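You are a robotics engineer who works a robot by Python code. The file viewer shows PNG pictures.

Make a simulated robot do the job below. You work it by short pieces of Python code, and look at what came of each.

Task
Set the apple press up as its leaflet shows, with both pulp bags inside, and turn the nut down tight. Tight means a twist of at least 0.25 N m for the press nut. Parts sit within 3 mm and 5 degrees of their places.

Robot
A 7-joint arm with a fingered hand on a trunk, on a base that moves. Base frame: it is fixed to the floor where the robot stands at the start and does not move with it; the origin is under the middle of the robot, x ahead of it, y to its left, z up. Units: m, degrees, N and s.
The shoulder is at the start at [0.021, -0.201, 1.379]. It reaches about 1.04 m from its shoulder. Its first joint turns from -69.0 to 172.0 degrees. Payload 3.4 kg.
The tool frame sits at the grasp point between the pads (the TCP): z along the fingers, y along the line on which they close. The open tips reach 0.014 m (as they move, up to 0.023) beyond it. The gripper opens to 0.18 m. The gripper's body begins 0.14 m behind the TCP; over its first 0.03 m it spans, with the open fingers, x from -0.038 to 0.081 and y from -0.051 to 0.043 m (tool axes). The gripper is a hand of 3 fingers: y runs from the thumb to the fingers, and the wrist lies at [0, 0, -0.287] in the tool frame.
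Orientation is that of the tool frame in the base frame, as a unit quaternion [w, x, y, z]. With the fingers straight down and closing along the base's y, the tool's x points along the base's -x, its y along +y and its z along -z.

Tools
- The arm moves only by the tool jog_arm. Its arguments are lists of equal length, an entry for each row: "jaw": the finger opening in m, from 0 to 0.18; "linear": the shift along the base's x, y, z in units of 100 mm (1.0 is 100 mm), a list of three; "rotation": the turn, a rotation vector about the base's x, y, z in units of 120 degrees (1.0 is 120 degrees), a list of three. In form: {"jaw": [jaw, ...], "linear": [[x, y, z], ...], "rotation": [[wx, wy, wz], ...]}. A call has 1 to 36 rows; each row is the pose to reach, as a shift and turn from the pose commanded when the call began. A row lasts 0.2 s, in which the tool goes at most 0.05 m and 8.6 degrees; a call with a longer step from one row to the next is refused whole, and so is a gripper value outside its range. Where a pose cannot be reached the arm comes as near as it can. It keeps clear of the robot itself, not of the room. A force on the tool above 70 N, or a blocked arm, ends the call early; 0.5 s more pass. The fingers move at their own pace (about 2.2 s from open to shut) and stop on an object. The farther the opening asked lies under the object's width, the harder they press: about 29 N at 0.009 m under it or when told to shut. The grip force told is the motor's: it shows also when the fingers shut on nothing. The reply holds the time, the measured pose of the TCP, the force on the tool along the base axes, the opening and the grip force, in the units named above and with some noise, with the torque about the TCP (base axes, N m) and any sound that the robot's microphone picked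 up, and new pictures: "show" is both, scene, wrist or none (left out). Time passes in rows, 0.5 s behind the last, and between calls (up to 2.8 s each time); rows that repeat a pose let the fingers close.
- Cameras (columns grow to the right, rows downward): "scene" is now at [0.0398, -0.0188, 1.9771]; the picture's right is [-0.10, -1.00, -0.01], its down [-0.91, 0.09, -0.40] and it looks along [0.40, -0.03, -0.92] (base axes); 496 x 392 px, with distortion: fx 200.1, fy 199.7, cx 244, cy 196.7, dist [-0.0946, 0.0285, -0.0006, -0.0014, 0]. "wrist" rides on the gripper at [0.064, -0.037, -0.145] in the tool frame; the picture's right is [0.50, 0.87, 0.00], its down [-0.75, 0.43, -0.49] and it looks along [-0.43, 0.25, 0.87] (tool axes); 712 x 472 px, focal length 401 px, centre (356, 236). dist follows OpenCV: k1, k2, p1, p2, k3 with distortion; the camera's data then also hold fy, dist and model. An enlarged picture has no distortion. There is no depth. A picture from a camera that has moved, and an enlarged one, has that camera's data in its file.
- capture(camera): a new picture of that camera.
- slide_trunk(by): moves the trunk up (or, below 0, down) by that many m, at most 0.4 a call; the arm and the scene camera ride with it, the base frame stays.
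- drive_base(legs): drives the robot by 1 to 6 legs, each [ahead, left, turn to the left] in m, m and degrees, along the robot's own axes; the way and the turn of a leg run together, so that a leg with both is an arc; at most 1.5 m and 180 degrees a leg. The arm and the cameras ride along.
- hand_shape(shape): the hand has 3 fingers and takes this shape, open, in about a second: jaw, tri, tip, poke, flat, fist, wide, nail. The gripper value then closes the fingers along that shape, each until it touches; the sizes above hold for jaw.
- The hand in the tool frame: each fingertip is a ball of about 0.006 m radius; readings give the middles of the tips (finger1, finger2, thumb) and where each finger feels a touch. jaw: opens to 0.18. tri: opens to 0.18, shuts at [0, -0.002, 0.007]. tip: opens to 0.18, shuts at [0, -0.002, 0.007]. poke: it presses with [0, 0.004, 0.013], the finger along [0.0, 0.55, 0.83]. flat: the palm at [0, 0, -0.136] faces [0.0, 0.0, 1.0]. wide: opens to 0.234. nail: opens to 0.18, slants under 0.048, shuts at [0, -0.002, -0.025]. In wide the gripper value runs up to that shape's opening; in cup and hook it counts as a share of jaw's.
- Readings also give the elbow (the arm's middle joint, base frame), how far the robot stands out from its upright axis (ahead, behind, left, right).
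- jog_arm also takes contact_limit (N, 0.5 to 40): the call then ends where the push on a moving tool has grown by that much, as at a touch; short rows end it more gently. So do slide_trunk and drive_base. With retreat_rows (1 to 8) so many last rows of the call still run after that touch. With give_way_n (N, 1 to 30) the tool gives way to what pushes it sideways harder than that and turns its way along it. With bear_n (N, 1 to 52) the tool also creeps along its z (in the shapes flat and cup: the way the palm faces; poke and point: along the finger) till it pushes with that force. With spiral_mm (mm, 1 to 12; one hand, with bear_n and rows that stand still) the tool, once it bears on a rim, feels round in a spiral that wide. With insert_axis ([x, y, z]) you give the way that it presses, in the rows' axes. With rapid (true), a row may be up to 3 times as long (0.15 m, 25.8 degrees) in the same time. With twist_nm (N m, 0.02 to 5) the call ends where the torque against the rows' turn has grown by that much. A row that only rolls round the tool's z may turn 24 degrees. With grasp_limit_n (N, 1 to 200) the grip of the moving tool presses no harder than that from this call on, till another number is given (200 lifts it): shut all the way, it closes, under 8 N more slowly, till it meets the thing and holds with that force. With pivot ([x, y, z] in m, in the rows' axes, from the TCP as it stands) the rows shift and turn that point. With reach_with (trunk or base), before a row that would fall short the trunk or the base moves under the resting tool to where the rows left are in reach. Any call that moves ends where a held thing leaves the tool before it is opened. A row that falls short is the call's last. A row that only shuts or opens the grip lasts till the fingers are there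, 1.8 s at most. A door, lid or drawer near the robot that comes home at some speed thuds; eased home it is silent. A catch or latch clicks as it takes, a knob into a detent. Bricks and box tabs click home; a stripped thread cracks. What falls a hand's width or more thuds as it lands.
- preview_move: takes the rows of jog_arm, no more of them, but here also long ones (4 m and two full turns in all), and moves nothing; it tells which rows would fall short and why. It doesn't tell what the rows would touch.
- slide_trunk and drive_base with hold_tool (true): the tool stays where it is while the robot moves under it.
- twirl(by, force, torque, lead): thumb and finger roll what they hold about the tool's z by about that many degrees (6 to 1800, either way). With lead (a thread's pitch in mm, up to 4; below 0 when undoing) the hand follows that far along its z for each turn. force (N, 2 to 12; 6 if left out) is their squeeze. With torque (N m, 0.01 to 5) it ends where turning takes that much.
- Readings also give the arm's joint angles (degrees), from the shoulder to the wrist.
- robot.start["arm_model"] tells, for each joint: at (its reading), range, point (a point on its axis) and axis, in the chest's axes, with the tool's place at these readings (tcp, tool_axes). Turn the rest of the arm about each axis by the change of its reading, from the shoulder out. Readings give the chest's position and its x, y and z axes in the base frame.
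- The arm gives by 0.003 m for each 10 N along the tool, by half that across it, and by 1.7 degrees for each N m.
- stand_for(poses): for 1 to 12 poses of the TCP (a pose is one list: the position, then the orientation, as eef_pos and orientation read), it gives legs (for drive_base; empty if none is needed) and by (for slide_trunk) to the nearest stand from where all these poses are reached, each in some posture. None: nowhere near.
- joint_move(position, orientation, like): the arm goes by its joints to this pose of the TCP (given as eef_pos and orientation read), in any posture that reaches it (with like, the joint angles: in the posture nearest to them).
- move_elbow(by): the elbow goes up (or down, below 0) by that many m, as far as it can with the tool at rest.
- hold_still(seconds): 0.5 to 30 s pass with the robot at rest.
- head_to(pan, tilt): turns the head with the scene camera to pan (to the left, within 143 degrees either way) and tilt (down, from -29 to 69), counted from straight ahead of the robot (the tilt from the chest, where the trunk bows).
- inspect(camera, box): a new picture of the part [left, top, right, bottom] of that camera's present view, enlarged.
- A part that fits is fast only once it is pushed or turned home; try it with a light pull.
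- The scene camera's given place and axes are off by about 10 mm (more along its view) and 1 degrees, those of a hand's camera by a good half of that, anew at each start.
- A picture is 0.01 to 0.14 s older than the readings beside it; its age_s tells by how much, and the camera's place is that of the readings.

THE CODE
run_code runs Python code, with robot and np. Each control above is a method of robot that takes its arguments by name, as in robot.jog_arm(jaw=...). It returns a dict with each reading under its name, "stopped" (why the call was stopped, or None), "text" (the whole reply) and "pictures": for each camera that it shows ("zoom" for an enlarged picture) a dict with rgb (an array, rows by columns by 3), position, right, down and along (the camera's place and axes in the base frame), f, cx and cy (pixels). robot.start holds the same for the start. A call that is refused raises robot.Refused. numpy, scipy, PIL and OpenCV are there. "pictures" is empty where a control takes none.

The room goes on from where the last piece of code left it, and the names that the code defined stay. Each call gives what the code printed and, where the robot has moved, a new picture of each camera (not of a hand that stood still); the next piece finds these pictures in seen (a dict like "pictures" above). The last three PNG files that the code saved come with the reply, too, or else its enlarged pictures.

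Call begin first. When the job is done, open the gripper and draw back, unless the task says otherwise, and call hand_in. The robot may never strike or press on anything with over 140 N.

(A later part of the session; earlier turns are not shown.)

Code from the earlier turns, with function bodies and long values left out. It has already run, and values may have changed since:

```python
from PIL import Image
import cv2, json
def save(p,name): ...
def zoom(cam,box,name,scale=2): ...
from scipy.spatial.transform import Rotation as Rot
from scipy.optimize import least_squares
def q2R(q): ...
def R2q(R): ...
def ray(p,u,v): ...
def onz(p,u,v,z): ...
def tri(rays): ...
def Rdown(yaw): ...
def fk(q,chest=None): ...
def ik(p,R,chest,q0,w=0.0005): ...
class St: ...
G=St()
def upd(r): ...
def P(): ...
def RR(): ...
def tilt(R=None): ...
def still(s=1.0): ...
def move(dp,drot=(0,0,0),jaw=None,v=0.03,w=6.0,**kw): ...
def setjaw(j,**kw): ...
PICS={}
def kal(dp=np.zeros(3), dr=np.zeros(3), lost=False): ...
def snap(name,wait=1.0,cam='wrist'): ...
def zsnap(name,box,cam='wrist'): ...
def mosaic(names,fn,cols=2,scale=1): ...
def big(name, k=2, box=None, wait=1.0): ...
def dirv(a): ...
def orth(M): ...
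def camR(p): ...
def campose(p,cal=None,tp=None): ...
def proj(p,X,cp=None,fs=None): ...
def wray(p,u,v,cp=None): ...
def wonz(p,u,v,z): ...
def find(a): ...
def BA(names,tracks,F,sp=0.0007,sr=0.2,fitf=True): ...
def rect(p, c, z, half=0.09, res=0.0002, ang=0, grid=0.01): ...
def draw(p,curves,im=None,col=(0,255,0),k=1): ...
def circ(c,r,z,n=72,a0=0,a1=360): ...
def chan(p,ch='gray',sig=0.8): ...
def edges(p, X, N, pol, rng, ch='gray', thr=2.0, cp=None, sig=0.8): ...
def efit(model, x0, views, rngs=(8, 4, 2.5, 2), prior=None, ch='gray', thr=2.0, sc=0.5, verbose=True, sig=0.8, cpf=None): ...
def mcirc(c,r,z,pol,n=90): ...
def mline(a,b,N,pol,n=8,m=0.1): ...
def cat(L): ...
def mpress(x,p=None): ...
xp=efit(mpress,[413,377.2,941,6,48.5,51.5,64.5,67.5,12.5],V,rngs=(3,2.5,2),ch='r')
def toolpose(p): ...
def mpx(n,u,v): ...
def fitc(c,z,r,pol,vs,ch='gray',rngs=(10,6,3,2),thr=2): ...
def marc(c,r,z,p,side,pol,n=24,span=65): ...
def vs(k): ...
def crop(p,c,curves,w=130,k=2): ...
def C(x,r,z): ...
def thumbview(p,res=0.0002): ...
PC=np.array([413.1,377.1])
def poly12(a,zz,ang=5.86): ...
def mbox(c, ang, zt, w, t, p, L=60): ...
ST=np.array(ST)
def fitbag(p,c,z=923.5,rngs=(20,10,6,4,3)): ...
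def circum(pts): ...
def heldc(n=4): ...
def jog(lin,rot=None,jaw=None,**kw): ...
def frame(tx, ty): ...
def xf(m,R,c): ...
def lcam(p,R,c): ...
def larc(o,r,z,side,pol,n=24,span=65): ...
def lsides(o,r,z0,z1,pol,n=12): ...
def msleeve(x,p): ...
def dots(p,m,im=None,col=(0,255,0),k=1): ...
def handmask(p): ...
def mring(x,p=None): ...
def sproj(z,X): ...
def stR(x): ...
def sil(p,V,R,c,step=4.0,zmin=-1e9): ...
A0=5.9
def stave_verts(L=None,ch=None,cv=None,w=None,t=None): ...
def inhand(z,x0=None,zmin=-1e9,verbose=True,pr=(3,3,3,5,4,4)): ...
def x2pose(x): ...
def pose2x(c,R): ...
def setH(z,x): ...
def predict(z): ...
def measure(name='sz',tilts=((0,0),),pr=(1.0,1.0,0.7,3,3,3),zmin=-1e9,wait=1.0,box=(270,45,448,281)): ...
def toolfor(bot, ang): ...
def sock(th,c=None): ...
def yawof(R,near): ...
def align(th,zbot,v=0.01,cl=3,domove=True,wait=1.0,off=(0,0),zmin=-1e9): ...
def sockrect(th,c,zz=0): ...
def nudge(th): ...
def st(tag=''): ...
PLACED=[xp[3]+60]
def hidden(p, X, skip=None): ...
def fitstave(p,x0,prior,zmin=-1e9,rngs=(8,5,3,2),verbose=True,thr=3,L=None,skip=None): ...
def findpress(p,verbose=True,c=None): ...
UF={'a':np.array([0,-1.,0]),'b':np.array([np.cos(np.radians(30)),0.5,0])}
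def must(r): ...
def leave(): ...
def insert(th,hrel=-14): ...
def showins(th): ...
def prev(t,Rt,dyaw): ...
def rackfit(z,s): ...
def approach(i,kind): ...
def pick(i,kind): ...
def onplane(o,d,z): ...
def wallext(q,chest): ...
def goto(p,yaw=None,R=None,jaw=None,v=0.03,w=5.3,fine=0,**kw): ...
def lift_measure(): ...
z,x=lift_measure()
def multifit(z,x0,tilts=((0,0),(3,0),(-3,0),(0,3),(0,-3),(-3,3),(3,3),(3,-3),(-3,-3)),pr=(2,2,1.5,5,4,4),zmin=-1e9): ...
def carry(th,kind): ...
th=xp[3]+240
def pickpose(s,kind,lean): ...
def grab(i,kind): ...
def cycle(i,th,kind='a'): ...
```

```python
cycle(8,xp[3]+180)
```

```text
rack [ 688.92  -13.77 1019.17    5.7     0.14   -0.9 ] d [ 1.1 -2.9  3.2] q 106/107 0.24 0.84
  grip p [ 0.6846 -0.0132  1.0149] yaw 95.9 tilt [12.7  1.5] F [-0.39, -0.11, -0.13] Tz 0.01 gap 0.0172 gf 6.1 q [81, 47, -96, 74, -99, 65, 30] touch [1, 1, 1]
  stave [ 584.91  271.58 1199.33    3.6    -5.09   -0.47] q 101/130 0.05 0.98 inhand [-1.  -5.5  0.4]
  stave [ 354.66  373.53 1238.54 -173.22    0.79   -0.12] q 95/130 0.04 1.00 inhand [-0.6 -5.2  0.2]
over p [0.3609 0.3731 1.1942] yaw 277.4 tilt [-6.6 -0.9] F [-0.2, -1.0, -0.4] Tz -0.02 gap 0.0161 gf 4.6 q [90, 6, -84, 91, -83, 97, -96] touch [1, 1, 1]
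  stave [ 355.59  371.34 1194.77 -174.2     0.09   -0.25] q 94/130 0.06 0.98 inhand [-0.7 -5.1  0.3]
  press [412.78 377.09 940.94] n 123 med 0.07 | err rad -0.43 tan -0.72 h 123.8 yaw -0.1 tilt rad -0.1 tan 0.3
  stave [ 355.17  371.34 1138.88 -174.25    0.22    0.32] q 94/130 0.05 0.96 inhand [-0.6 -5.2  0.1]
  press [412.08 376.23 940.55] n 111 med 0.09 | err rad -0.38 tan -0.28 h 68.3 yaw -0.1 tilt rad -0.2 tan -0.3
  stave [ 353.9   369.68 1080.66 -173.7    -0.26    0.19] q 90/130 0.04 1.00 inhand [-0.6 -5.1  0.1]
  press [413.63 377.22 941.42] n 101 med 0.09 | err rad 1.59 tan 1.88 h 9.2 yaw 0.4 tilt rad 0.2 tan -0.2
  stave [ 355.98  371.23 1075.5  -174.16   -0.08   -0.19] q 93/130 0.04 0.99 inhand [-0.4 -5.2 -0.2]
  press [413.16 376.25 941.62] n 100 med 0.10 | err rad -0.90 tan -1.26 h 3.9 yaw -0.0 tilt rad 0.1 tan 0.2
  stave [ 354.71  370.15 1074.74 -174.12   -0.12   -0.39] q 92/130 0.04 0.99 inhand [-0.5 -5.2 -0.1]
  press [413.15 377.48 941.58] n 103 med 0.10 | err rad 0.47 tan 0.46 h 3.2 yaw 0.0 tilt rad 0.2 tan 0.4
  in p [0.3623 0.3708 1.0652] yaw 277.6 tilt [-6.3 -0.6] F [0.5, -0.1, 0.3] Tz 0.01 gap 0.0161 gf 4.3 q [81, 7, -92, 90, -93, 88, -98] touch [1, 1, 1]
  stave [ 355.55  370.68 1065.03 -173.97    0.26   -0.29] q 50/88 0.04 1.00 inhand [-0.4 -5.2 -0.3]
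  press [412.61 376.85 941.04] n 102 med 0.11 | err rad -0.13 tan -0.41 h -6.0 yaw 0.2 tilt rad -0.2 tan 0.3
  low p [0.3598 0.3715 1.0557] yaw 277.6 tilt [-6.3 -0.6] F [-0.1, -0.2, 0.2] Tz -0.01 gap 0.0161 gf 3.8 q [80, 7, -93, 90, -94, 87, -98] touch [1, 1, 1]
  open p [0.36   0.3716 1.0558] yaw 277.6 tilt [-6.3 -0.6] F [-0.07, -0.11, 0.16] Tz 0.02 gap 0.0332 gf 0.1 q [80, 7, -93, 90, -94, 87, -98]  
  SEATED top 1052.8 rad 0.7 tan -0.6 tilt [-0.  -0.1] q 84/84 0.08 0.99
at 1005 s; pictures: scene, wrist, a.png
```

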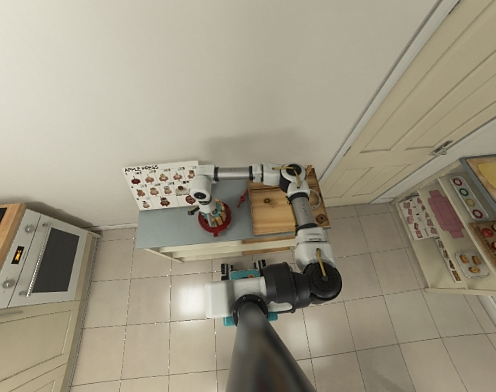

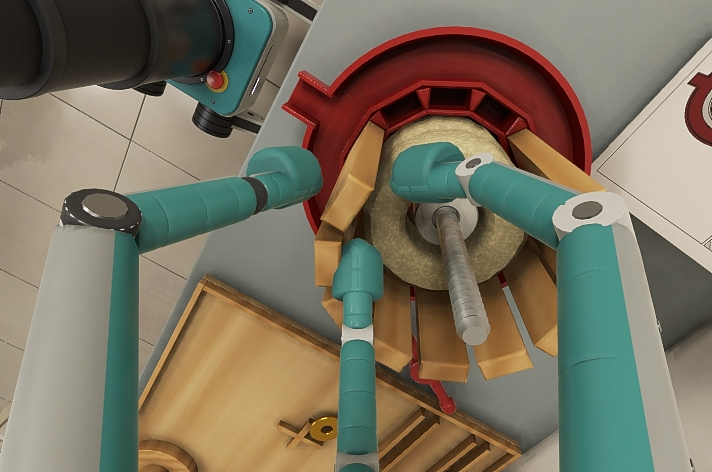

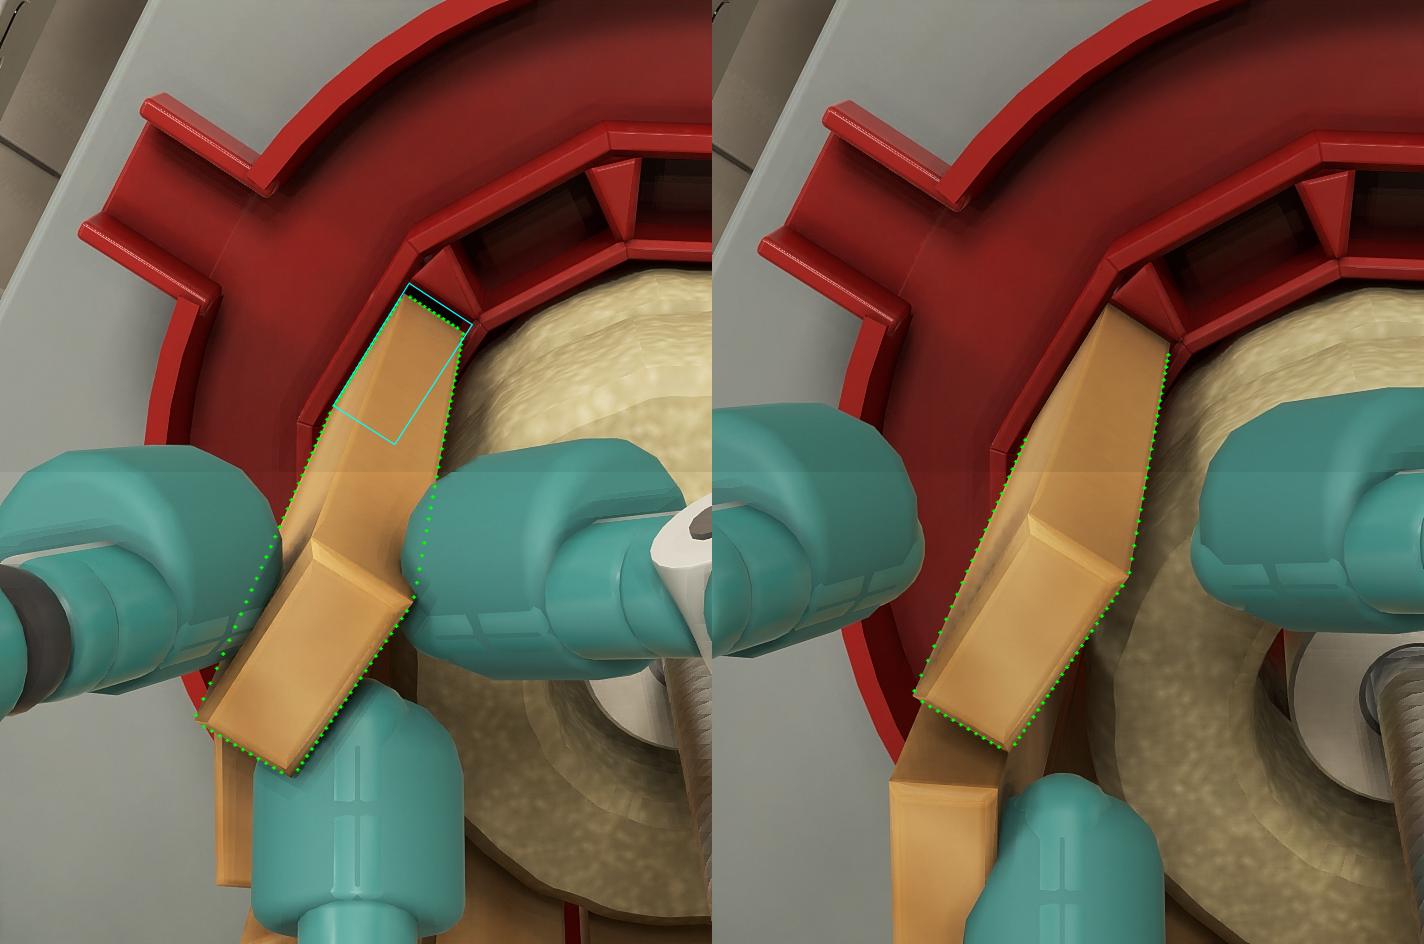

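```python
def rackfit(z,s):
    best=None; z['mask']=handmask(z)
    for dx,dy in ((0,0),(-1.2,0),(1.2,0),(0,1.5),(0,-1.5),(-1.2,1.5),(1.2,-1.5),(-1.2,-1.5),(1.2,1.5)):
        x,m=fitstave(z,[s[0]+dx,s[1]+dy,s[2],A0,0,0],(3,3,0.2,0.5,0.15,0.15),zmin=-105,rngs=(7,4,3),verbose=False,thr=2); q=G.fitq[0]*G.fitq[3]
        if best is None or q>best[0]: best=(q,x,m,G.fitq)
        if G.fitq[3]>0.9 and G.fitq[0]>70: break
    return best[1:]
cycle(9,xp[3]+150)
```

```text
rack [ 694.28  -72.99 1016.      5.9    -0.01    0.16] d [ 0.2 -0.6 -0. ] q 107/107 0.07 0.97
  grip p [ 0.6901 -0.0736  1.0142] yaw 95.8 tilt [12.7  1.3] F [-0.57, 0.02, -0.09] Tz 0.02 gap 0.0157 gf 6.2 q [77, 52, -88, 72, -100, 67, 22] touch [1, 1, 1]
  stave [ 585.49  271.87 1199.41    6.29   -4.98    0.89] q 80/130 0.79 0.60 inhand [-1.6 -4.6  2.6]
Traceback (most recent call last):
  File "code73", line 9, in <module>
    cycle(9,xp[3]+150)
    ~~~~~^^^^^^^^^^^^^
  File "code71", line 23, in cycle
    leave(); pick(i,kind); assert G.q[3]>0.8; carry(th,kind); st('over'); zt=insert(th); showins(th); assert abs(zt-1052.4)<2
                                  ^^^^^^^^^^
AssertionError
at 1048 s; pictures: scene, wrist, 1536_zoom.png, 1549_zoom.png, 1550_zoom.png
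```

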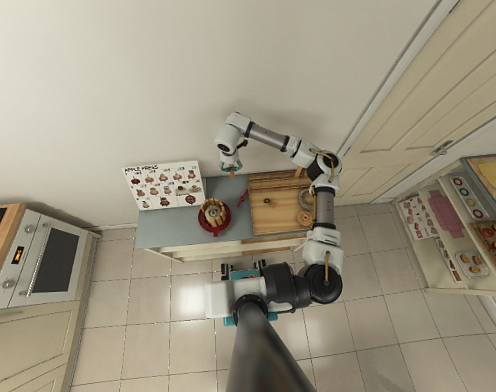

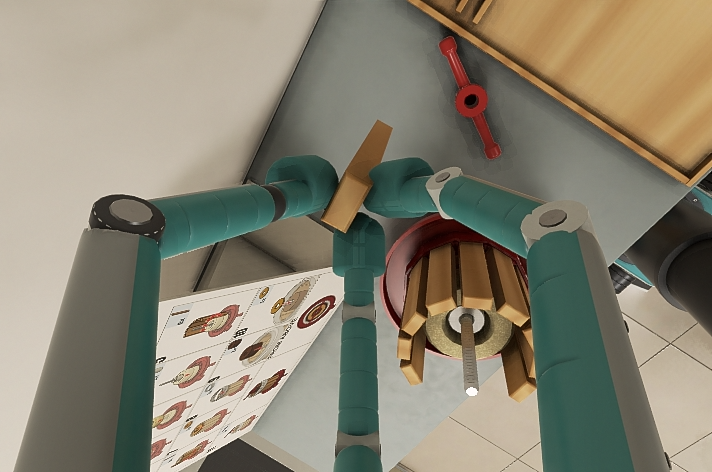

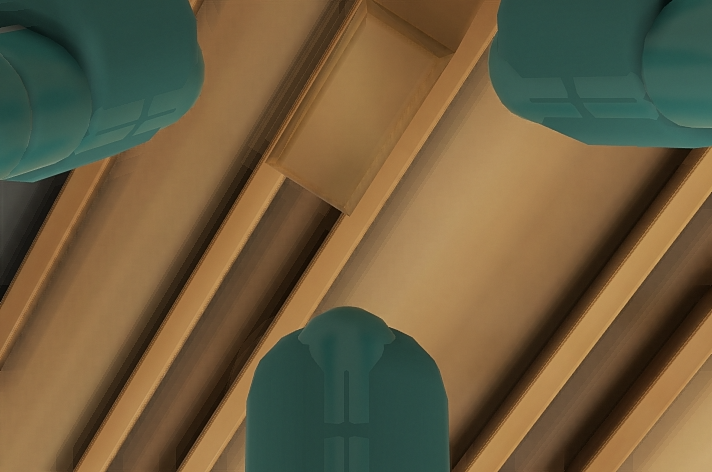

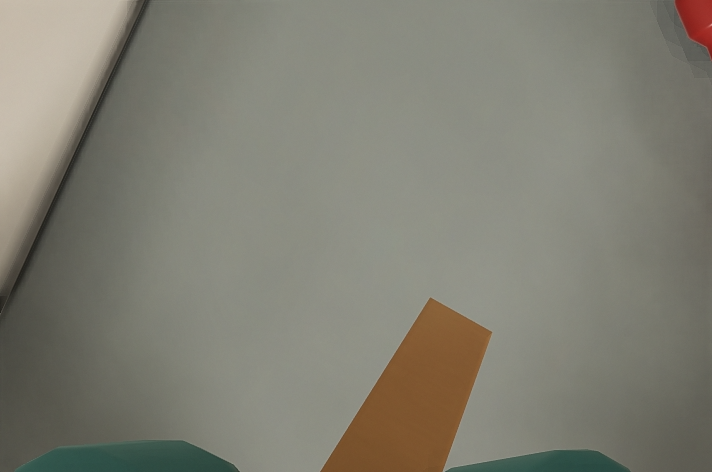

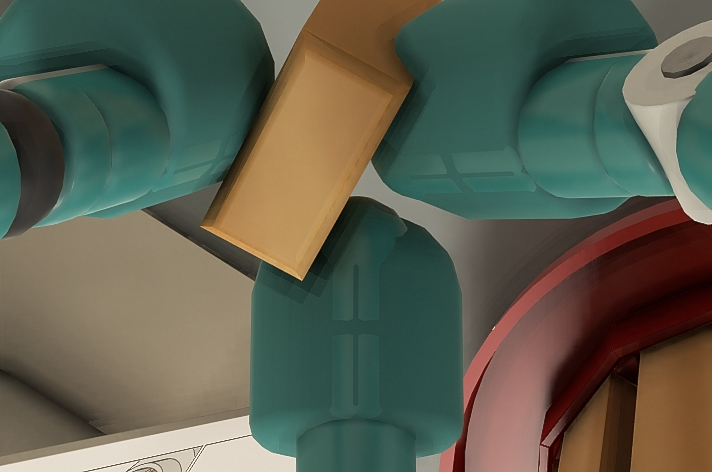

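```python
def refit(z,x0):
    best=None
    for d in ((0,0,0),(0,-2,0),(0,2,0),(0,-3.5,1.5),(0,3.5,0),(0,-2,2.5),(0,0,2.5)):
        x=np.array(x0,float); x[:3]+=d
        x,m,q=multifit(z,x,tilts=((0,0),(0,-1.5),(0,1.5)),pr=(2,2,1.5,4,3,3))
        if best is None or q[0]*q[3]>best[2][0]*best[2][3]: best=(x,m,q)
        if q[3]>0.93 and q[0]>85: break
    setH(z,best[0]); G.m,G.q=best[1:]; print('  refit',best[0].round(2),best[2],G.H[0].round(1))
z=PICS['sz']; x=predict(z); x[2]=toolpose(z)[0][2]*1000+2.5; refit(z,x)
Image.fromarray(dots(z,G.m)).save('b.png')
assert G.q[3]>0.9
th=xp[3]+150; carry(th,'a'); st('over'); insert(th); showins(th)
```

```text
refit [ 587.65  269.95 1203.6     3.91   -3.98    0.35] (95, 130, 0.12288647664369978, 0.7894736842105263) [ 0.5 -7.4 -1.1]
Traceback (most recent call last):
  File "code74", line 12, in <module>
    assert G.q[3]>0.9
           ^^^^^^^^^^
AssertionError
at 1048 s; pictures: b.png
```

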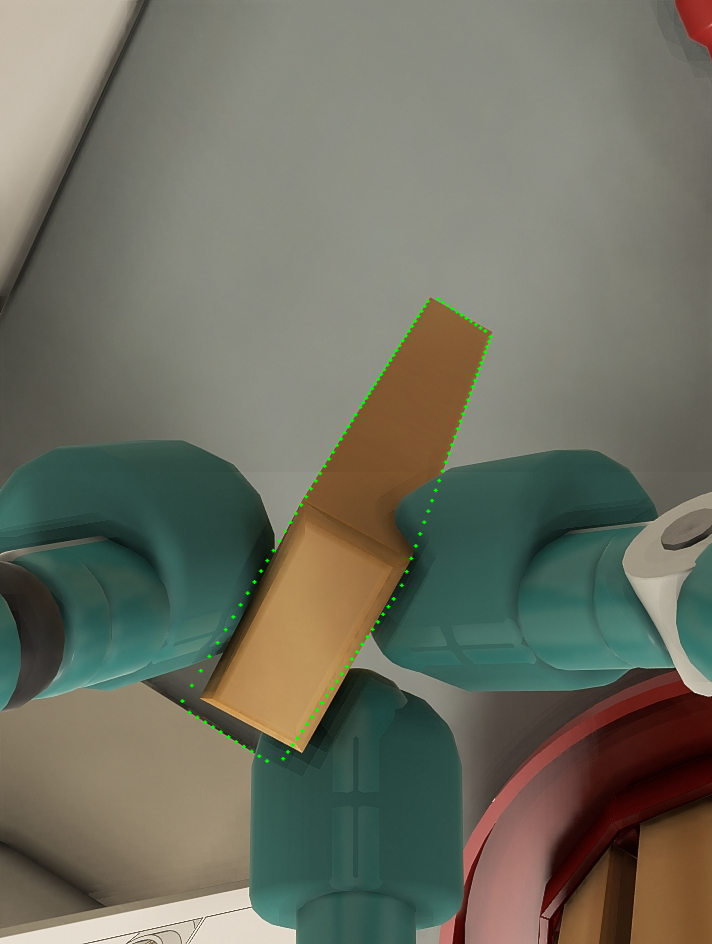

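```python
z=PICS['sz']; x0=predict(z); tp=toolpose(z)[0]*1000
corn=np.array([[202,698],[302,752],[413,555],[303,500],[430,297],[492,332]],float)
loc=np.array([[6,12,-1.5],[-6,12,-1.5],[-6,-12,-1.5],[6,-12,-1.5],[6,-12,-128.5],[-6,-12,-128.5]])
s=least_squares(lambda x:(proj(z,(loc@stR(x).T+x[:3])/1000)-corn).ravel(),x0); print(s.x,np.abs(s.fun).max())
x,m,q=multifit(z,s.x,tilts=((0,0),),pr=(1,1,1,2,2,2)); setH(z,x); print(x,q,G.H[0]); G.q=q
Image.fromarray(dots(z,m)).save('b.png')
```

```text
[ 587.492   267.0707 1203.7073    9.1068   -3.5869   -0.8995] 2.3114321152716
[ 587.5552  267.3866 1203.4719    8.8398   -3.6091   -0.7678] (100, 130, 0.06635172790540507, 0.99) [ 3.0777 -7.0305 -1.0074]
at 1048 s; pictures: b.png
```

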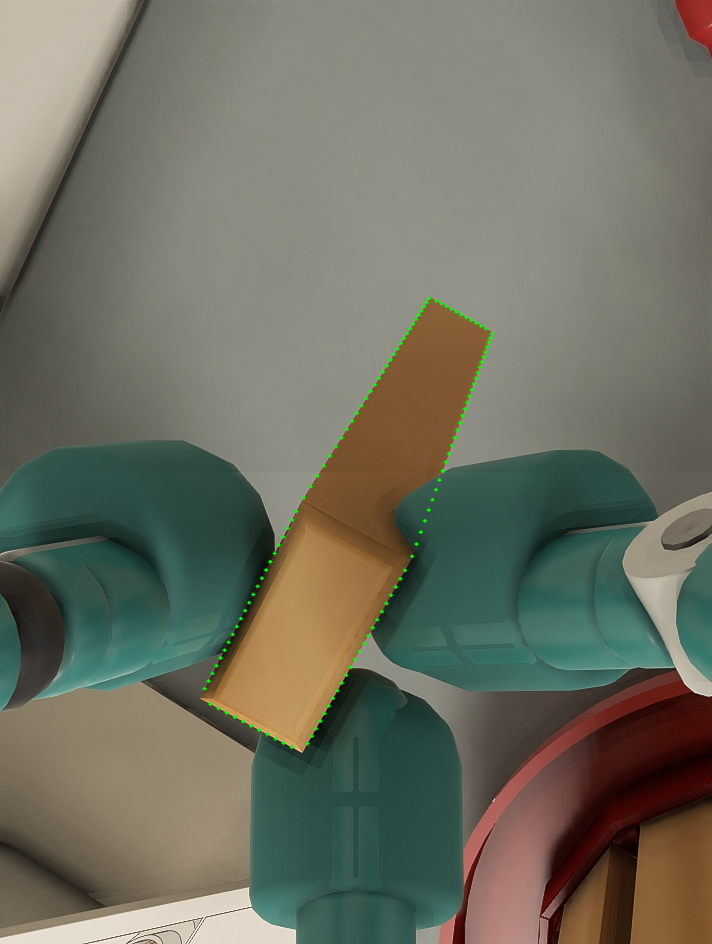

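```python
th=xp[3]+150; carry(th,'a'); st('over'); insert(th); showins(th)
```

```text
stave [ 360.33  401.6  1238.01  155.67    0.91   -0.48] q 111/130 0.06 0.98 inhand [ 3.3 -7.  -1.2]
over p [0.3649 0.3945 1.1912] yaw 243.3 tilt [-7.2  4.5] F [0.1, 1.2, -0.6] Tz -0.02 gap 0.0147 gf 6.3 q [88, 7, -81, 91, -85, 94, -63] touch [1, 1, 1]
  stave [ 360.18  401.02 1194.12  156.1    -0.11   -0.26] q 112/130 0.07 0.90 inhand [ 3.4 -7.  -1.3]
  press [412.66 377.06 941.53] n 128 med 0.07 | err rad -0.35 tan -1.04 h 122.6 yaw 0.2 tilt rad -0.0 tan 0.3
  stave [ 360.41  400.17 1140.6   156.03    0.05    0.16] q 112/130 0.07 1.00 inhand [ 3.4 -6.9 -1.3]
  press [413.51 376.67 941.29] n 115 med 0.08 | err rad -0.03 tan 0.64 h 69.3 yaw 0.2 tilt rad 0.0 tan -0.2
  stave [ 360.35  402.14 1080.34  155.42    0.13    0.1 ] q 112/130 0.07 0.98 inhand [ 3.4 -6.9 -1.4]
  press [413.15 376.49 940.42] n 108 med 0.09 | err rad 0.79 tan -1.48 h 9.9 yaw -0.4 tilt rad -0.1 tan -0.1
  stave [ 359.44  399.67 1074.26  155.96    0.24   -0.4 ] q 113/130 0.07 1.00 inhand [ 3.4 -6.9 -1.3]
  press [413.1  376.58 941.25] n 106 med 0.10 | err rad 1.24 tan 0.27 h 3.0 yaw 0.1 tilt rad -0.4 tan 0.3
  stave [ 360.09  399.9  1074.12  156.      0.33   -0.42] q 113/130 0.08 0.99 inhand [ 3.4 -6.9 -1.4]
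  press [412.21 376.87 941.85] n 108 med 0.10 | err rad 0.00 tan -0.25 h 2.3 yaw 0.1 tilt rad -0.5 tan 0.2
  in p [0.3652 0.3928 1.0621] yaw 243.3 tilt [-7.5  4.8] F [-0.5, 0.0, -0.2] Tz 0.01 gap 0.0147 gf 6.2 q [78, 8, -89, 90, -94, 85, -66] touch [1, 1, 1]
  stave [ 360.52  399.29 1064.5   155.88    0.33   -0.87] q 95/111 0.04 1.00 inhand [ 3.2 -6.9 -1.2]
  press [412.42 377.35 941.24] n 106 med 0.10 | err rad -0.22 tan -0.30 h -6.7 yaw 0.0 tilt rad -0.7 tan 0.7
  low p [0.3654 0.392  1.0555] yaw 243.3 tilt [-7.4  4.7] F [0.3, -0.5, -1.2] Tz 0.02 gap 0.0147 gf 5.8 q [78, 8, -90, 90, -95, 84, -66] touch [1, 1, 1]
  open p [0.3654 0.3921 1.0552] yaw 243.3 tilt [-7.4  4.7] F [-0.02, -0.16, -0.13] Tz 0.0 gap 0.0363 gf 0.1 q [78, 8, -90, 90, -95, 84, -66]  
  SEATED top 1052.8 rad 0.1 tan -0.1 tilt [ 0.1 -0.2] q 107/107 0.04 1.00
at 1082 s; pictures: scene, wrist, a.png
```

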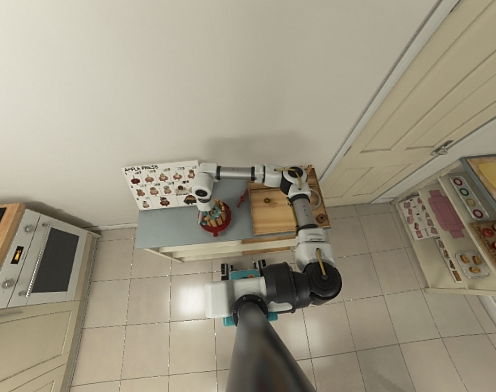

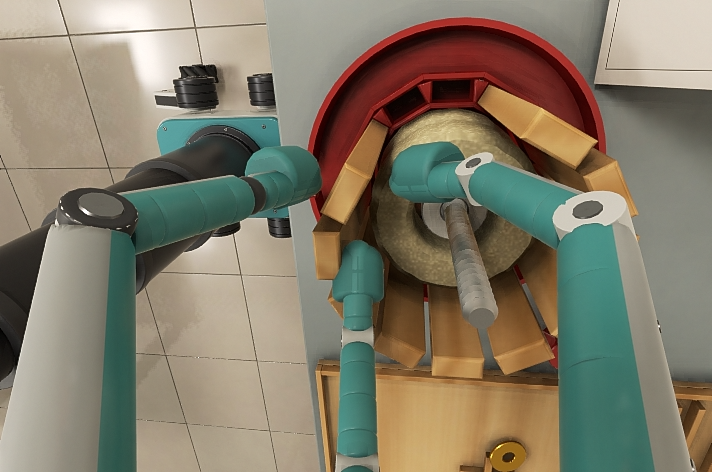

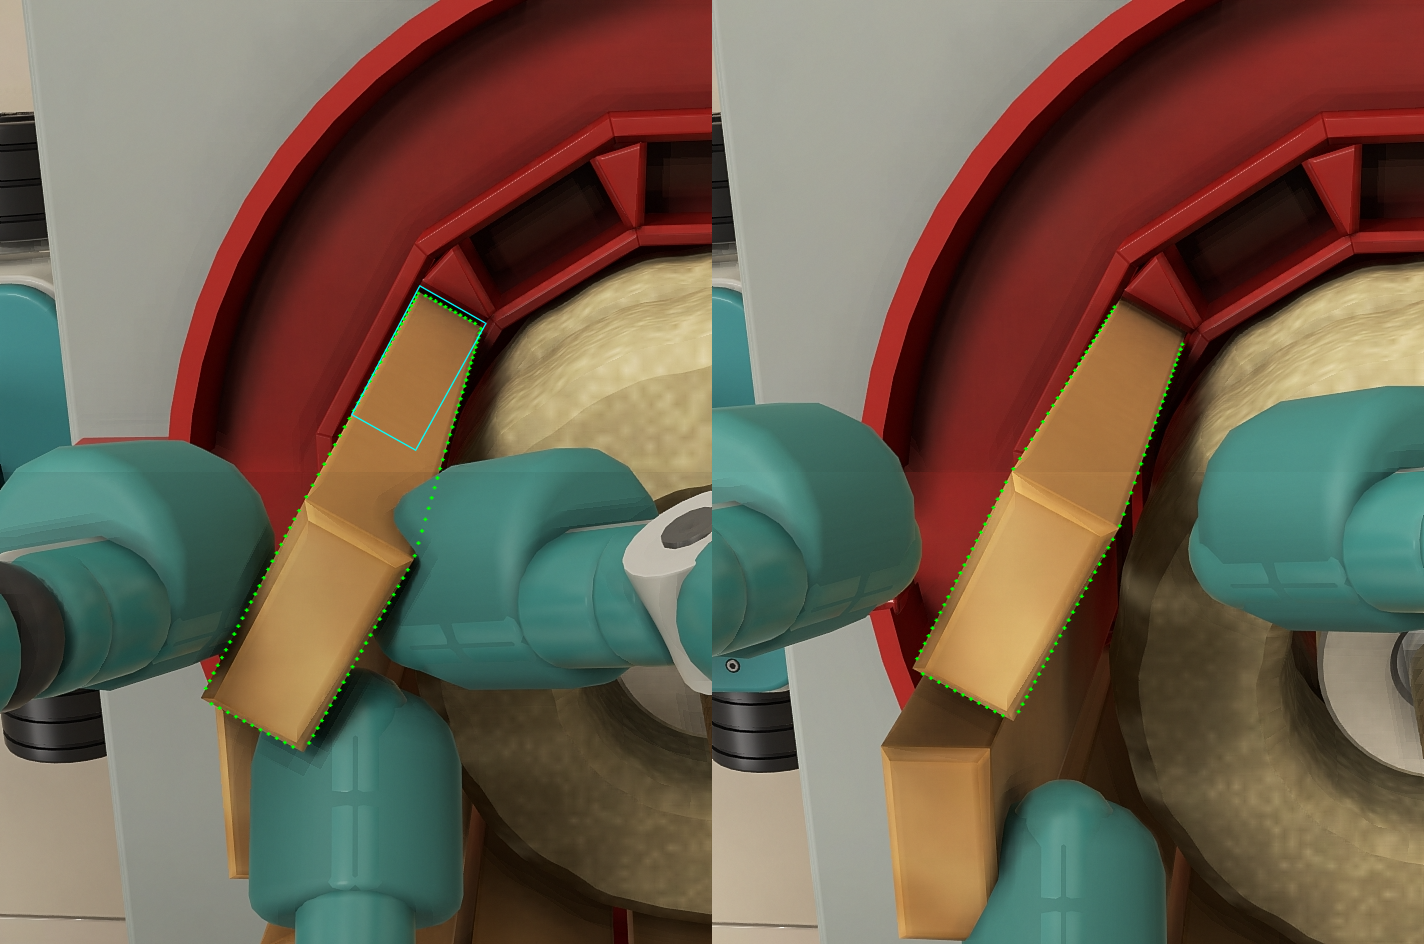

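```python
def refit(z,x0):
    best=None
    for d,dy in (((0,0,0),0),((1,-3,1),3),((1,3,0),-3),((0,-2,0),0),((0,2,0),0),((2,-4,2),3),((2,0,2),0)):
        x=np.array(x0,float); x[:3]+=d; x[3]+=dy
        x,m,q=multifit(z,x,tilts=((-3.5,0),(-5,0),(-4,1.5),(-4,-1.5)),pr=(2,2,1.5,4,3,3))
        if best is None or q[0]*q[3]>best[2][0]*best[2][3]: best=(x,m,q)
        if q[3]>0.93 and q[0]>85: break
    setH(z,best[0]); G.m,G.q=best[1:]; print('  refit',best[0].round(2),best[2],G.H[0].round(1))
def lift_measure():
    must(move([0,0,0.04],v=0.008,contact_limit=4)); must(move([-0.02,0,0.03],v=0.015)); must(move([-0.06,0,1.18-G.ep[2]],v=0.02))
    must(move([0.58-G.ep[0],0.245-G.ep[1],1.2-G.ep[2]],v=0.025)); still(3)
    z=big('sz',k=4,box=(270,45,448,281),wait=0); refit(z,predict(z))
cycle(10,xp[3]+120)
```

```text
rack [ 701.03 -134.85 1015.99    5.85   -0.03    0.15] d [-0.7  0.2 -0. ] q 106/107 0.06 0.98
  grip p [ 0.6964 -0.1344  1.0125] yaw 96.0 tilt [12.8  1.1] F [-0.3, -0.23, -0.21] Tz -0.03 gap 0.0166 gf 6.1 q [70, 55, -78, 67, -102, 68, 12] touch [1, 1, 1]
  refit [ 586.47  247.   1203.72    5.89   -3.7    -0.4 ] (107, 130, 0.09855481360140335, 0.9906542056074766) [-0.6 -6.1 -1.3]
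  stave [ 378.55  425.22 1238.27  126.18    0.59   -0.43] q 107/130 0.08 0.93 inhand [-0.3 -6.2 -1.8]
over p [0.3827 0.4197 1.1916] yaw 215.7 tilt [-4.9  7.5] F [0.4, -0.6, -0.4] Tz -0.03 gap 0.0165 gf 5.7 q [85, 5, -80, 88, -90, 93, -37] touch [1, 1, 1]
  stave [ 379.55  425.03 1193.89  126.15    0.11   -0.  ] q 115/130 0.07 0.94 inhand [-0.2 -6.2 -2. ]
  press [412.73 377.87 940.52] n 140 med 0.08 | err rad -0.24 tan -0.54 h 123.4 yaw 0.3 tilt rad -0.1 tan -0.1
  stave [ 378.04  424.04 1140.35  125.47    0.15   -0.06] q 115/130 0.07 0.96 inhand [-0.2 -6.2 -1.9]
  press [412.48 376.63 941.18] n 120 med 0.08 | err rad 0.87 tan 0.33 h 69.2 yaw -0.4 tilt rad -0.1 tan -0.1
  stave [ 378.81  424.23 1080.73  126.18   -0.17   -0.15] q 116/130 0.07 0.93 inhand [-0.3 -6.2 -1.8]
  press [412.91 376.98 941.7 ] n 110 med 0.09 | err rad 0.26 tan -0.57 h 9.0 yaw 0.3 tilt rad -0.0 tan 0.2
  stave [ 378.58  423.45 1074.53  125.92   -0.15    0.11] q 116/130 0.07 0.96 inhand [-0.2 -6.2 -2. ]
  press [413.08 376.66 941.54] n 109 med 0.10 | err rad -0.33 tan 0.42 h 3.0 yaw 0.1 tilt rad 0.2 tan 0.1
  in p [0.3833 0.4193 1.0609] yaw 215.4 tilt [-4.7  7.3] F [-0.4, -0.1, -0.8] Tz 0.01 gap 0.0165 gf 5.7 q [76, 6, -87, 87, -99, 83, -39] touch [1, 1, 1]
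  stave [ 378.94  424.03 1064.07  125.95   -0.19   -0.02] q 74/88 0.03 0.92 inhand [-0.3 -6.2 -1.9]
  press [413.02 376.64 941.33] n 108 med 0.10 | err rad 0.10 tan -0.52 h -7.3 yaw 0.1 tilt rad 0.1 tan 0.2
  low p [0.3826 0.4186 1.0541] yaw 215.3 tilt [-4.7  7.4] F [-0.1, 0.2, -0.7] Tz 0.03 gap 0.0165 gf 6.0 q [75, 6, -88, 87, -100, 83, -40] touch [1, 1, 1]
  open p [0.3827 0.4185 1.0541] yaw 215.4 tilt [-4.6  7.3] F [-0.07, -0.18, -0.04] Tz -0.03 gap 0.0343 gf 0.0 q [75, 6, -88, 87, -100, 83, -40]  
  SEATED top 1052.7 rad 0.5 tan -0.9 tilt [-0. -0.] q 84/84 0.03 1.00
at 1154 s; pictures: scene, wrist, a.png
```

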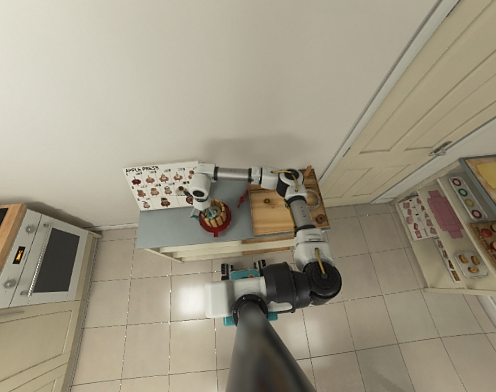

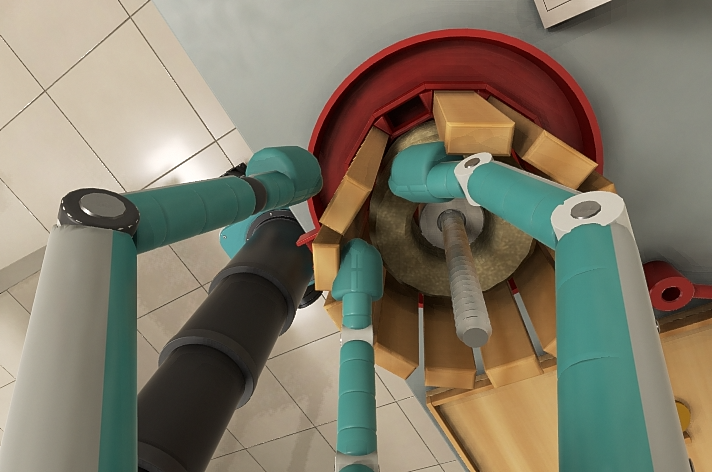

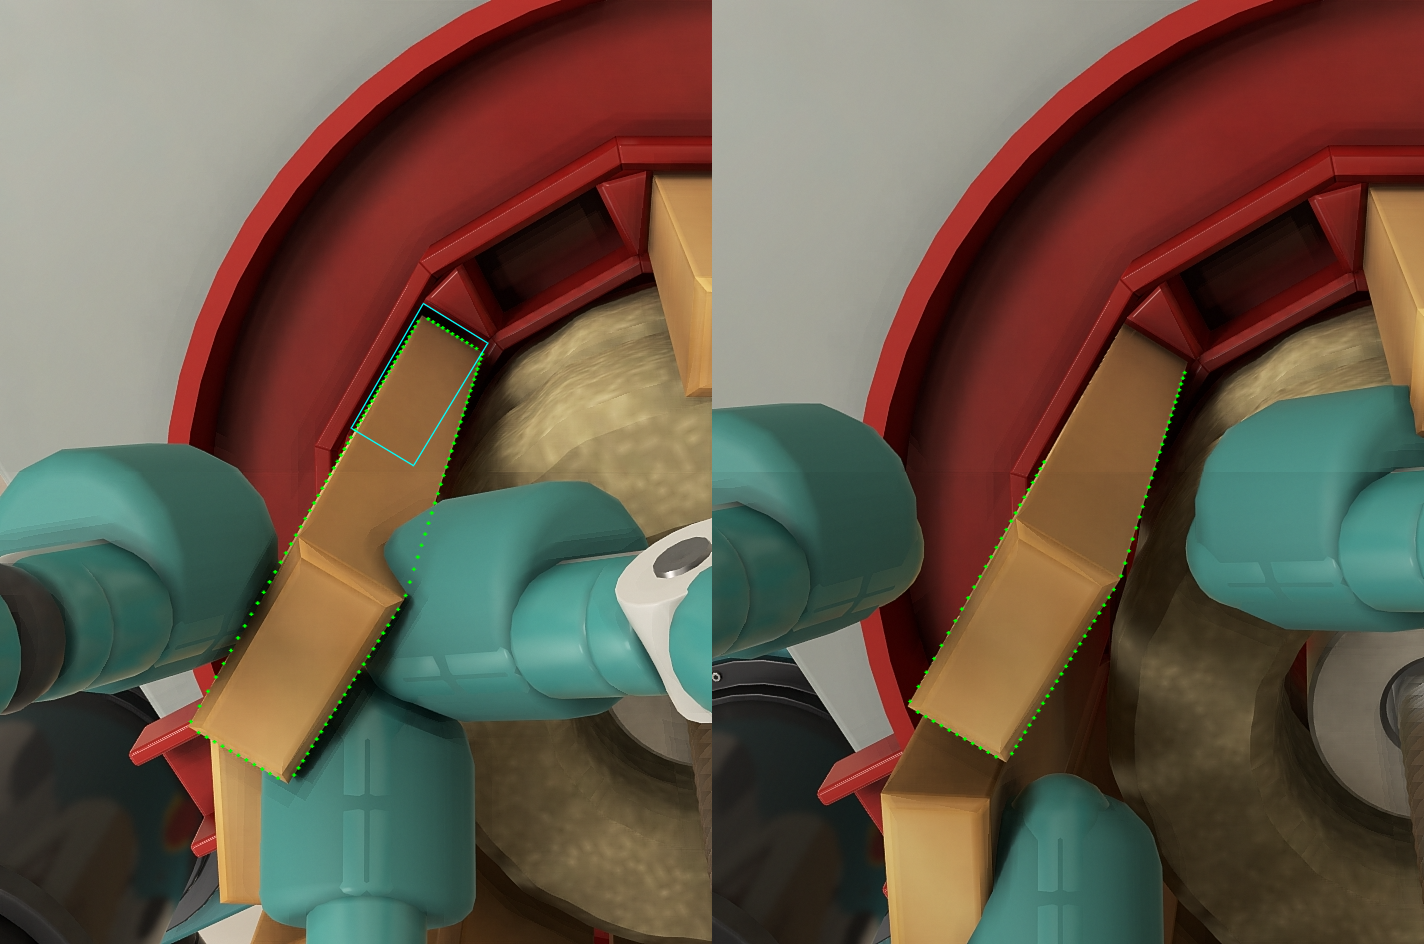

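```python
th=xp[3]+90
leave(); pick(11,'a'); assert G.q[3]>0.8; carry(th,'a'); st('over')
z,x=align(th,1058); assert G.okfit
z,x=align(th,1030); assert G.okfit
z,x=align(th,1030,domove=False); st()
Image.fromarray(dots(z,G.m)).save('a.png')
```

```text
rack [ 706.58 -196.42 1015.88    5.81    0.01    0.08] d [-1.5  0.5 -0.1] q 96/107 0.07 0.97
  grip p [ 0.7018 -0.1982  1.0132] yaw 95.8 tilt [13.   1.3] F [-0.39, -0.08, 0.1] Tz 0.01 gap 0.0161 gf 6.0 q [69, 57, -77, 61, -99, 67, 3] touch [1, 1, 1]
  refit [ 585.23  246.75 1203.34    5.8    -3.81   -1.01] (101, 130, 0.06784923673530094, 0.9801980198019802) [-0.  -6.2 -0.7]
  stave [ 406.94  436.02 1237.56   95.67   -0.09   -0.61] q 99/130 0.10 0.94 inhand [ 0.1 -6.2 -0.9]
over p [0.408  0.4283 1.1941] yaw 186.4 tilt [-0.3  9.1] F [0.7, -0.2, -0.8] Tz -0.01 gap 0.0156 gf 5.7 q [86, 5, -79, 88, -94, 91, -8] touch [1, 1, 1]
  stave [ 406.88  435.19 1195.49   96.12    0.01   -0.35] q 105/130 0.12 0.95 inhand [ 0.1 -6.2 -0.9]
  press [413.46 377.83 941.52] n 139 med 0.08 | err rad 0.48 tan 0.62 h 124.0 yaw 0.3 tilt rad -0.4 tan 0.0
  stave [ 407.81  435.6  1188.31   95.65   -0.03    0.12] q 104/130 0.11 0.95 inhand [ 0.2 -6.2 -1. ]
  press [413.48 376.94 940.62] n 138 med 0.07 | err rad 0.61 tan -0.40 h 117.7 yaw -0.2 tilt rad 0.1 tan 0.0
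  stave [ 406.85  434.51 1159.61   95.57    0.01    0.01] q 103/129 0.08 0.96 inhand [ 0.2 -6.2 -1. ]
  press [412.73 377.47 941.22] n 124 med 0.09 | err rad -0.72 tan 0.04 h 88.4 yaw -0.3 tilt rad 0.0 tan -0.0
 p [0.4065 0.428  1.1568] yaw 185.7 tilt [-0.2  8.6] F [-0.13, 0.29, -0.26] Tz 0.01 gap 0.0156 gf 5.7 q [84, 5, -81, 88, -96, 89, -8] touch [1, 1, 1]
at 1212 s; pictures: scene, wrist, a.png
```

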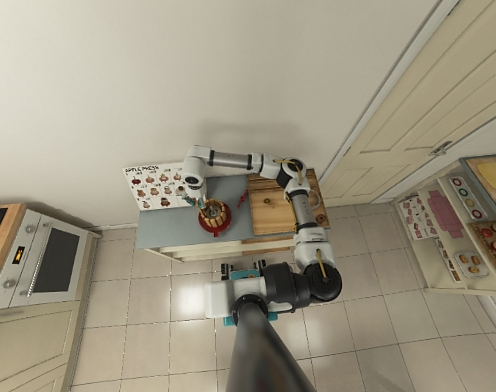

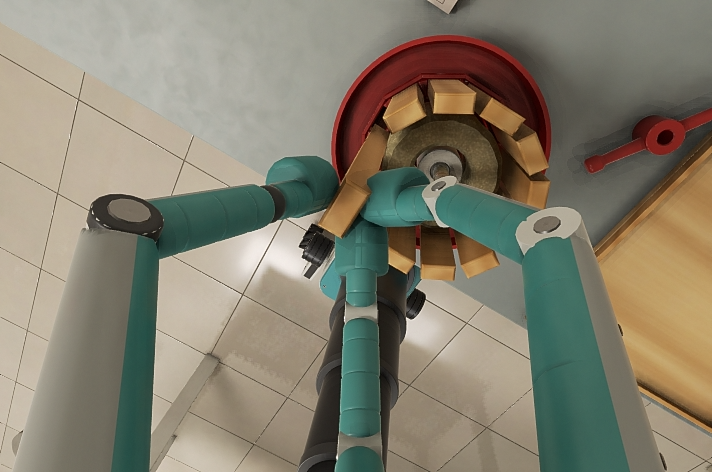

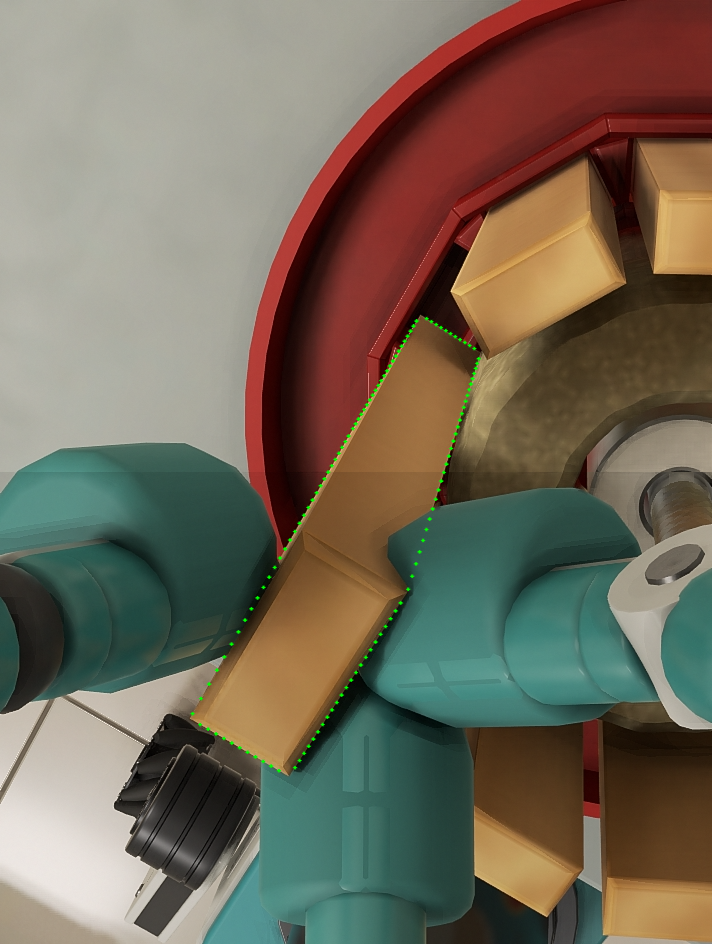

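```python
for zb in (995,965,946):
    z,x=align(th,zb,cl=2); st()
    if not G.okfit or G.last['stopped']: break
z,x=align(th,944,domove=False)
Image.fromarray(draw(z,[sockrect(th,G.pc)],dots(z,G.m),col=(0,255,255))).save('a.png')
```

```text
stave [ 406.88  434.56 1159.66   95.57    0.01    0.01] q 100/129 0.08 0.98 inhand [ 0.2 -6.2 -1. ]
  press [412.76 377.45 941.19] n 124 med 0.08 | err rad -0.66 tan 0.03 h 88.5 yaw -0.3 tilt rad 0.0 tan -0.0
 p [0.4082 0.4285 1.1226] yaw 186.3 tilt [-0.1  8.8] F [1.2, 0.2, 0.0] Tz 0.0 gap 0.0156 gf 5.9 q [81, 5, -83, 88, -99, 87, -9] touch [1, 1, 1]
  stave [ 407.44  435.16 1125.52   96.04   -0.04   -0.03] q 82/110 0.06 0.93 inhand [ 0.2 -6.2 -1. ]
  press [413.7  376.84 941.97] n 117 med 0.10 | err rad 0.67 tan 0.17 h 53.5 yaw 0.2 tilt rad -0.0 tan 0.0
 p [0.4086 0.4276 1.0949] yaw 186.2 tilt [-0.1  8.8] F [0.2, 1.2, -1.0] Tz -0.03 gap 0.0156 gf 6.2 q [79, 6, -85, 87, -100, 85, -10] touch [1, 1, 1]
  stave [ 407.24  434.67 1096.31   96.2     0.14   -0.04] q 74/102 0.04 0.95 inhand [ 0.1 -6.1 -0.8]
  press [412.7  376.62 940.77] n 109 med 0.10 | err rad 0.37 tan -0.18 h 25.5 yaw 0.3 tilt rad -0.1 tan -0.1
 p [0.4079 0.4286 1.0738] yaw 185.7 tilt [-0.2  8.7] F [-0.4, -0.7, -0.3] Tz 0.02 gap 0.0156 gf 5.9 q [77, 6, -86, 87, -102, 83, -10] touch [1, 1, 1]
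  stave [ 406.95  434.88 1075.03   95.67    0.07   -0.22] q 71/97 0.04 0.96 inhand [ 0.1 -6.1 -0.8]
  press [412.92 377.05 941.51] n 108 med 0.11 | err rad 0.61 tan 0.13 h 3.5 yaw -0.2 tilt rad -0.2 tan -0.0
at 1223 s; pictures: scene, wrist, a.png
```

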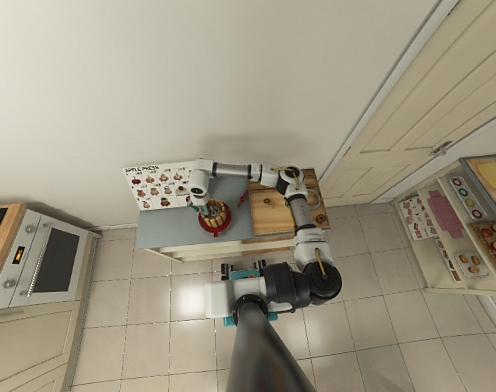

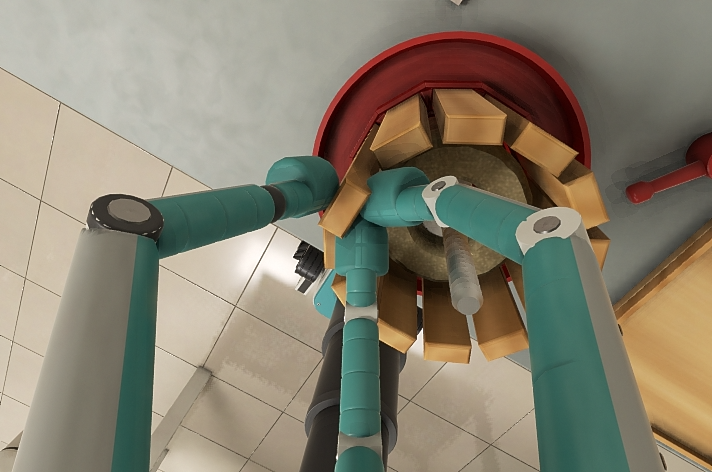

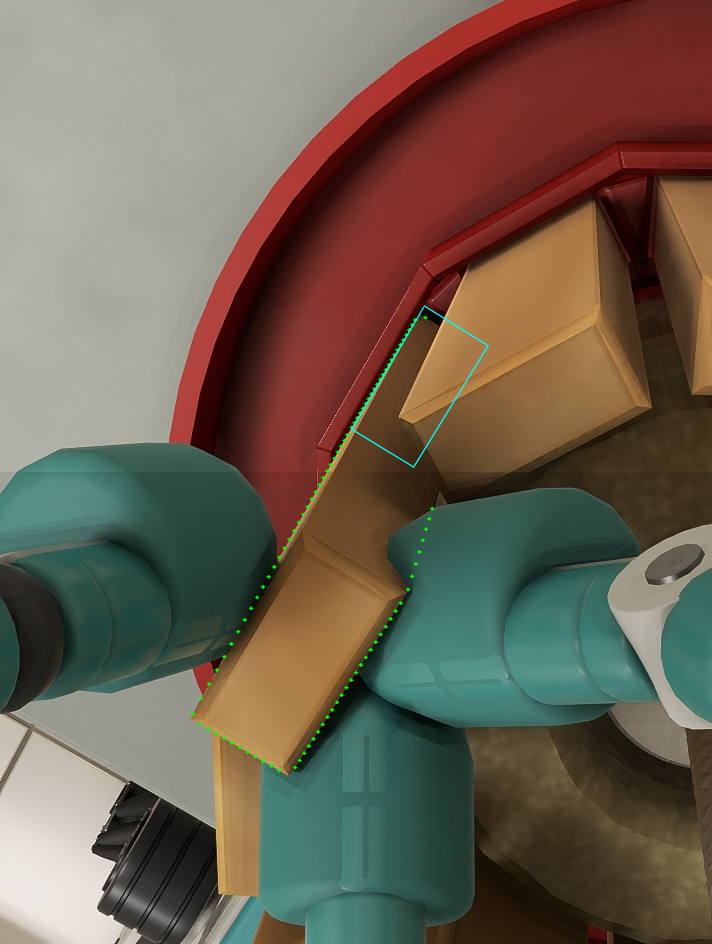

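```python
nudge(th); r=move([0,0,-(G.err[2]+7)/1000],v=0.002,contact_limit=1.8); st('in')
z,x=align(th,944,domove=False,wait=0.5,zmin=-112)
assert G.err[2]<-4.5 and not r['stopped']
move([0,0,(-13.5-G.err[2])/1000],v=0.002,contact_limit=1.5); st('low')
setjaw(0.034); still(0.8); st('open'); PLACED.append(th)
leave(); setjaw(0.17)
def ringcheck(names):
    cs=[findpress(PICS[n],verbose=False) for n in names]; print('press',np.round(cs,1).tolist())
    ims=[]
    for n,c in zip(names,cs):
        p=PICS[n]; cur=[]
        for t in PLACED:
            s=sock(t,c); er=dirv(t); et=dirv(t+90)
            cur.append(np.array([np.r_[s+er*a*6+et*b*12,c[2]+110.2] for a,b in ((1,1),(1,-1),(-1,-1),(-1,1),(1,1))])/1000)
        u,v=proj(p,np.r_[c[:2],1040]/1000)[0]
        im=draw(p,cur,cv2.resize(p['rgb'],None,fx=1.5,fy=1.5,interpolation=cv2.INTER_CUBIC),k=1.5)
        ims.append(cv2.getRectSubPix(im,(850,800),(float(u*1.5),float(v*1.5))))
    mosaic(ims,'a.png')
for n,yw in (('r1',186),('r2',66)):
    xy=PC/1000-0.035*dirv(30+yw); goto([xy[0],xy[1],1.16],yw); big(n,wait=1.2)
ringcheck(['r1','r2'])
```

```text
in p [0.4092 0.4285 1.0633] yaw 185.7 tilt [-0.2  8.7] F [-0.1, -0.3, -0.3] Tz 0.01 gap 0.0156 gf 5.0 q [77, 6, -87, 86, -103, 82, -10] touch [1, 1, 1]
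  stave [ 407.2   434.05 1065.26   95.53    0.49   -0.08] q 43/66 0.04 0.88 inhand [ 0.2 -6.2 -1. ]
  press [413.07 376.57 941.27] n 109 med 0.10 | err rad 0.02 tan 1.06 h -6.0 yaw -0.3 tilt rad -0.1 tan -0.5
low p [0.4081 0.4281 1.0543] yaw 185.7 tilt [-0.2  8.7] F [-0.4, -0.4, -0.8] Tz -0.01 gap 0.0156 gf 6.2 q [76, 6, -87, 86, -103, 82, -10] touch [1, 1, 1]
open p [0.4081 0.4272 1.0562] yaw 185.7 tilt [-0.2  8.7] F [-0.21, -0.23, -0.21] Tz -0.01 gap 0.0339 gf 0.0 q [76, 6, -87, 86, -103, 82, -10]  
press [[413.0, 377.2, 940.4], [413.2, 377.5, 941.1]]
at 1247 s; pictures: scene, wrist, a.png
```

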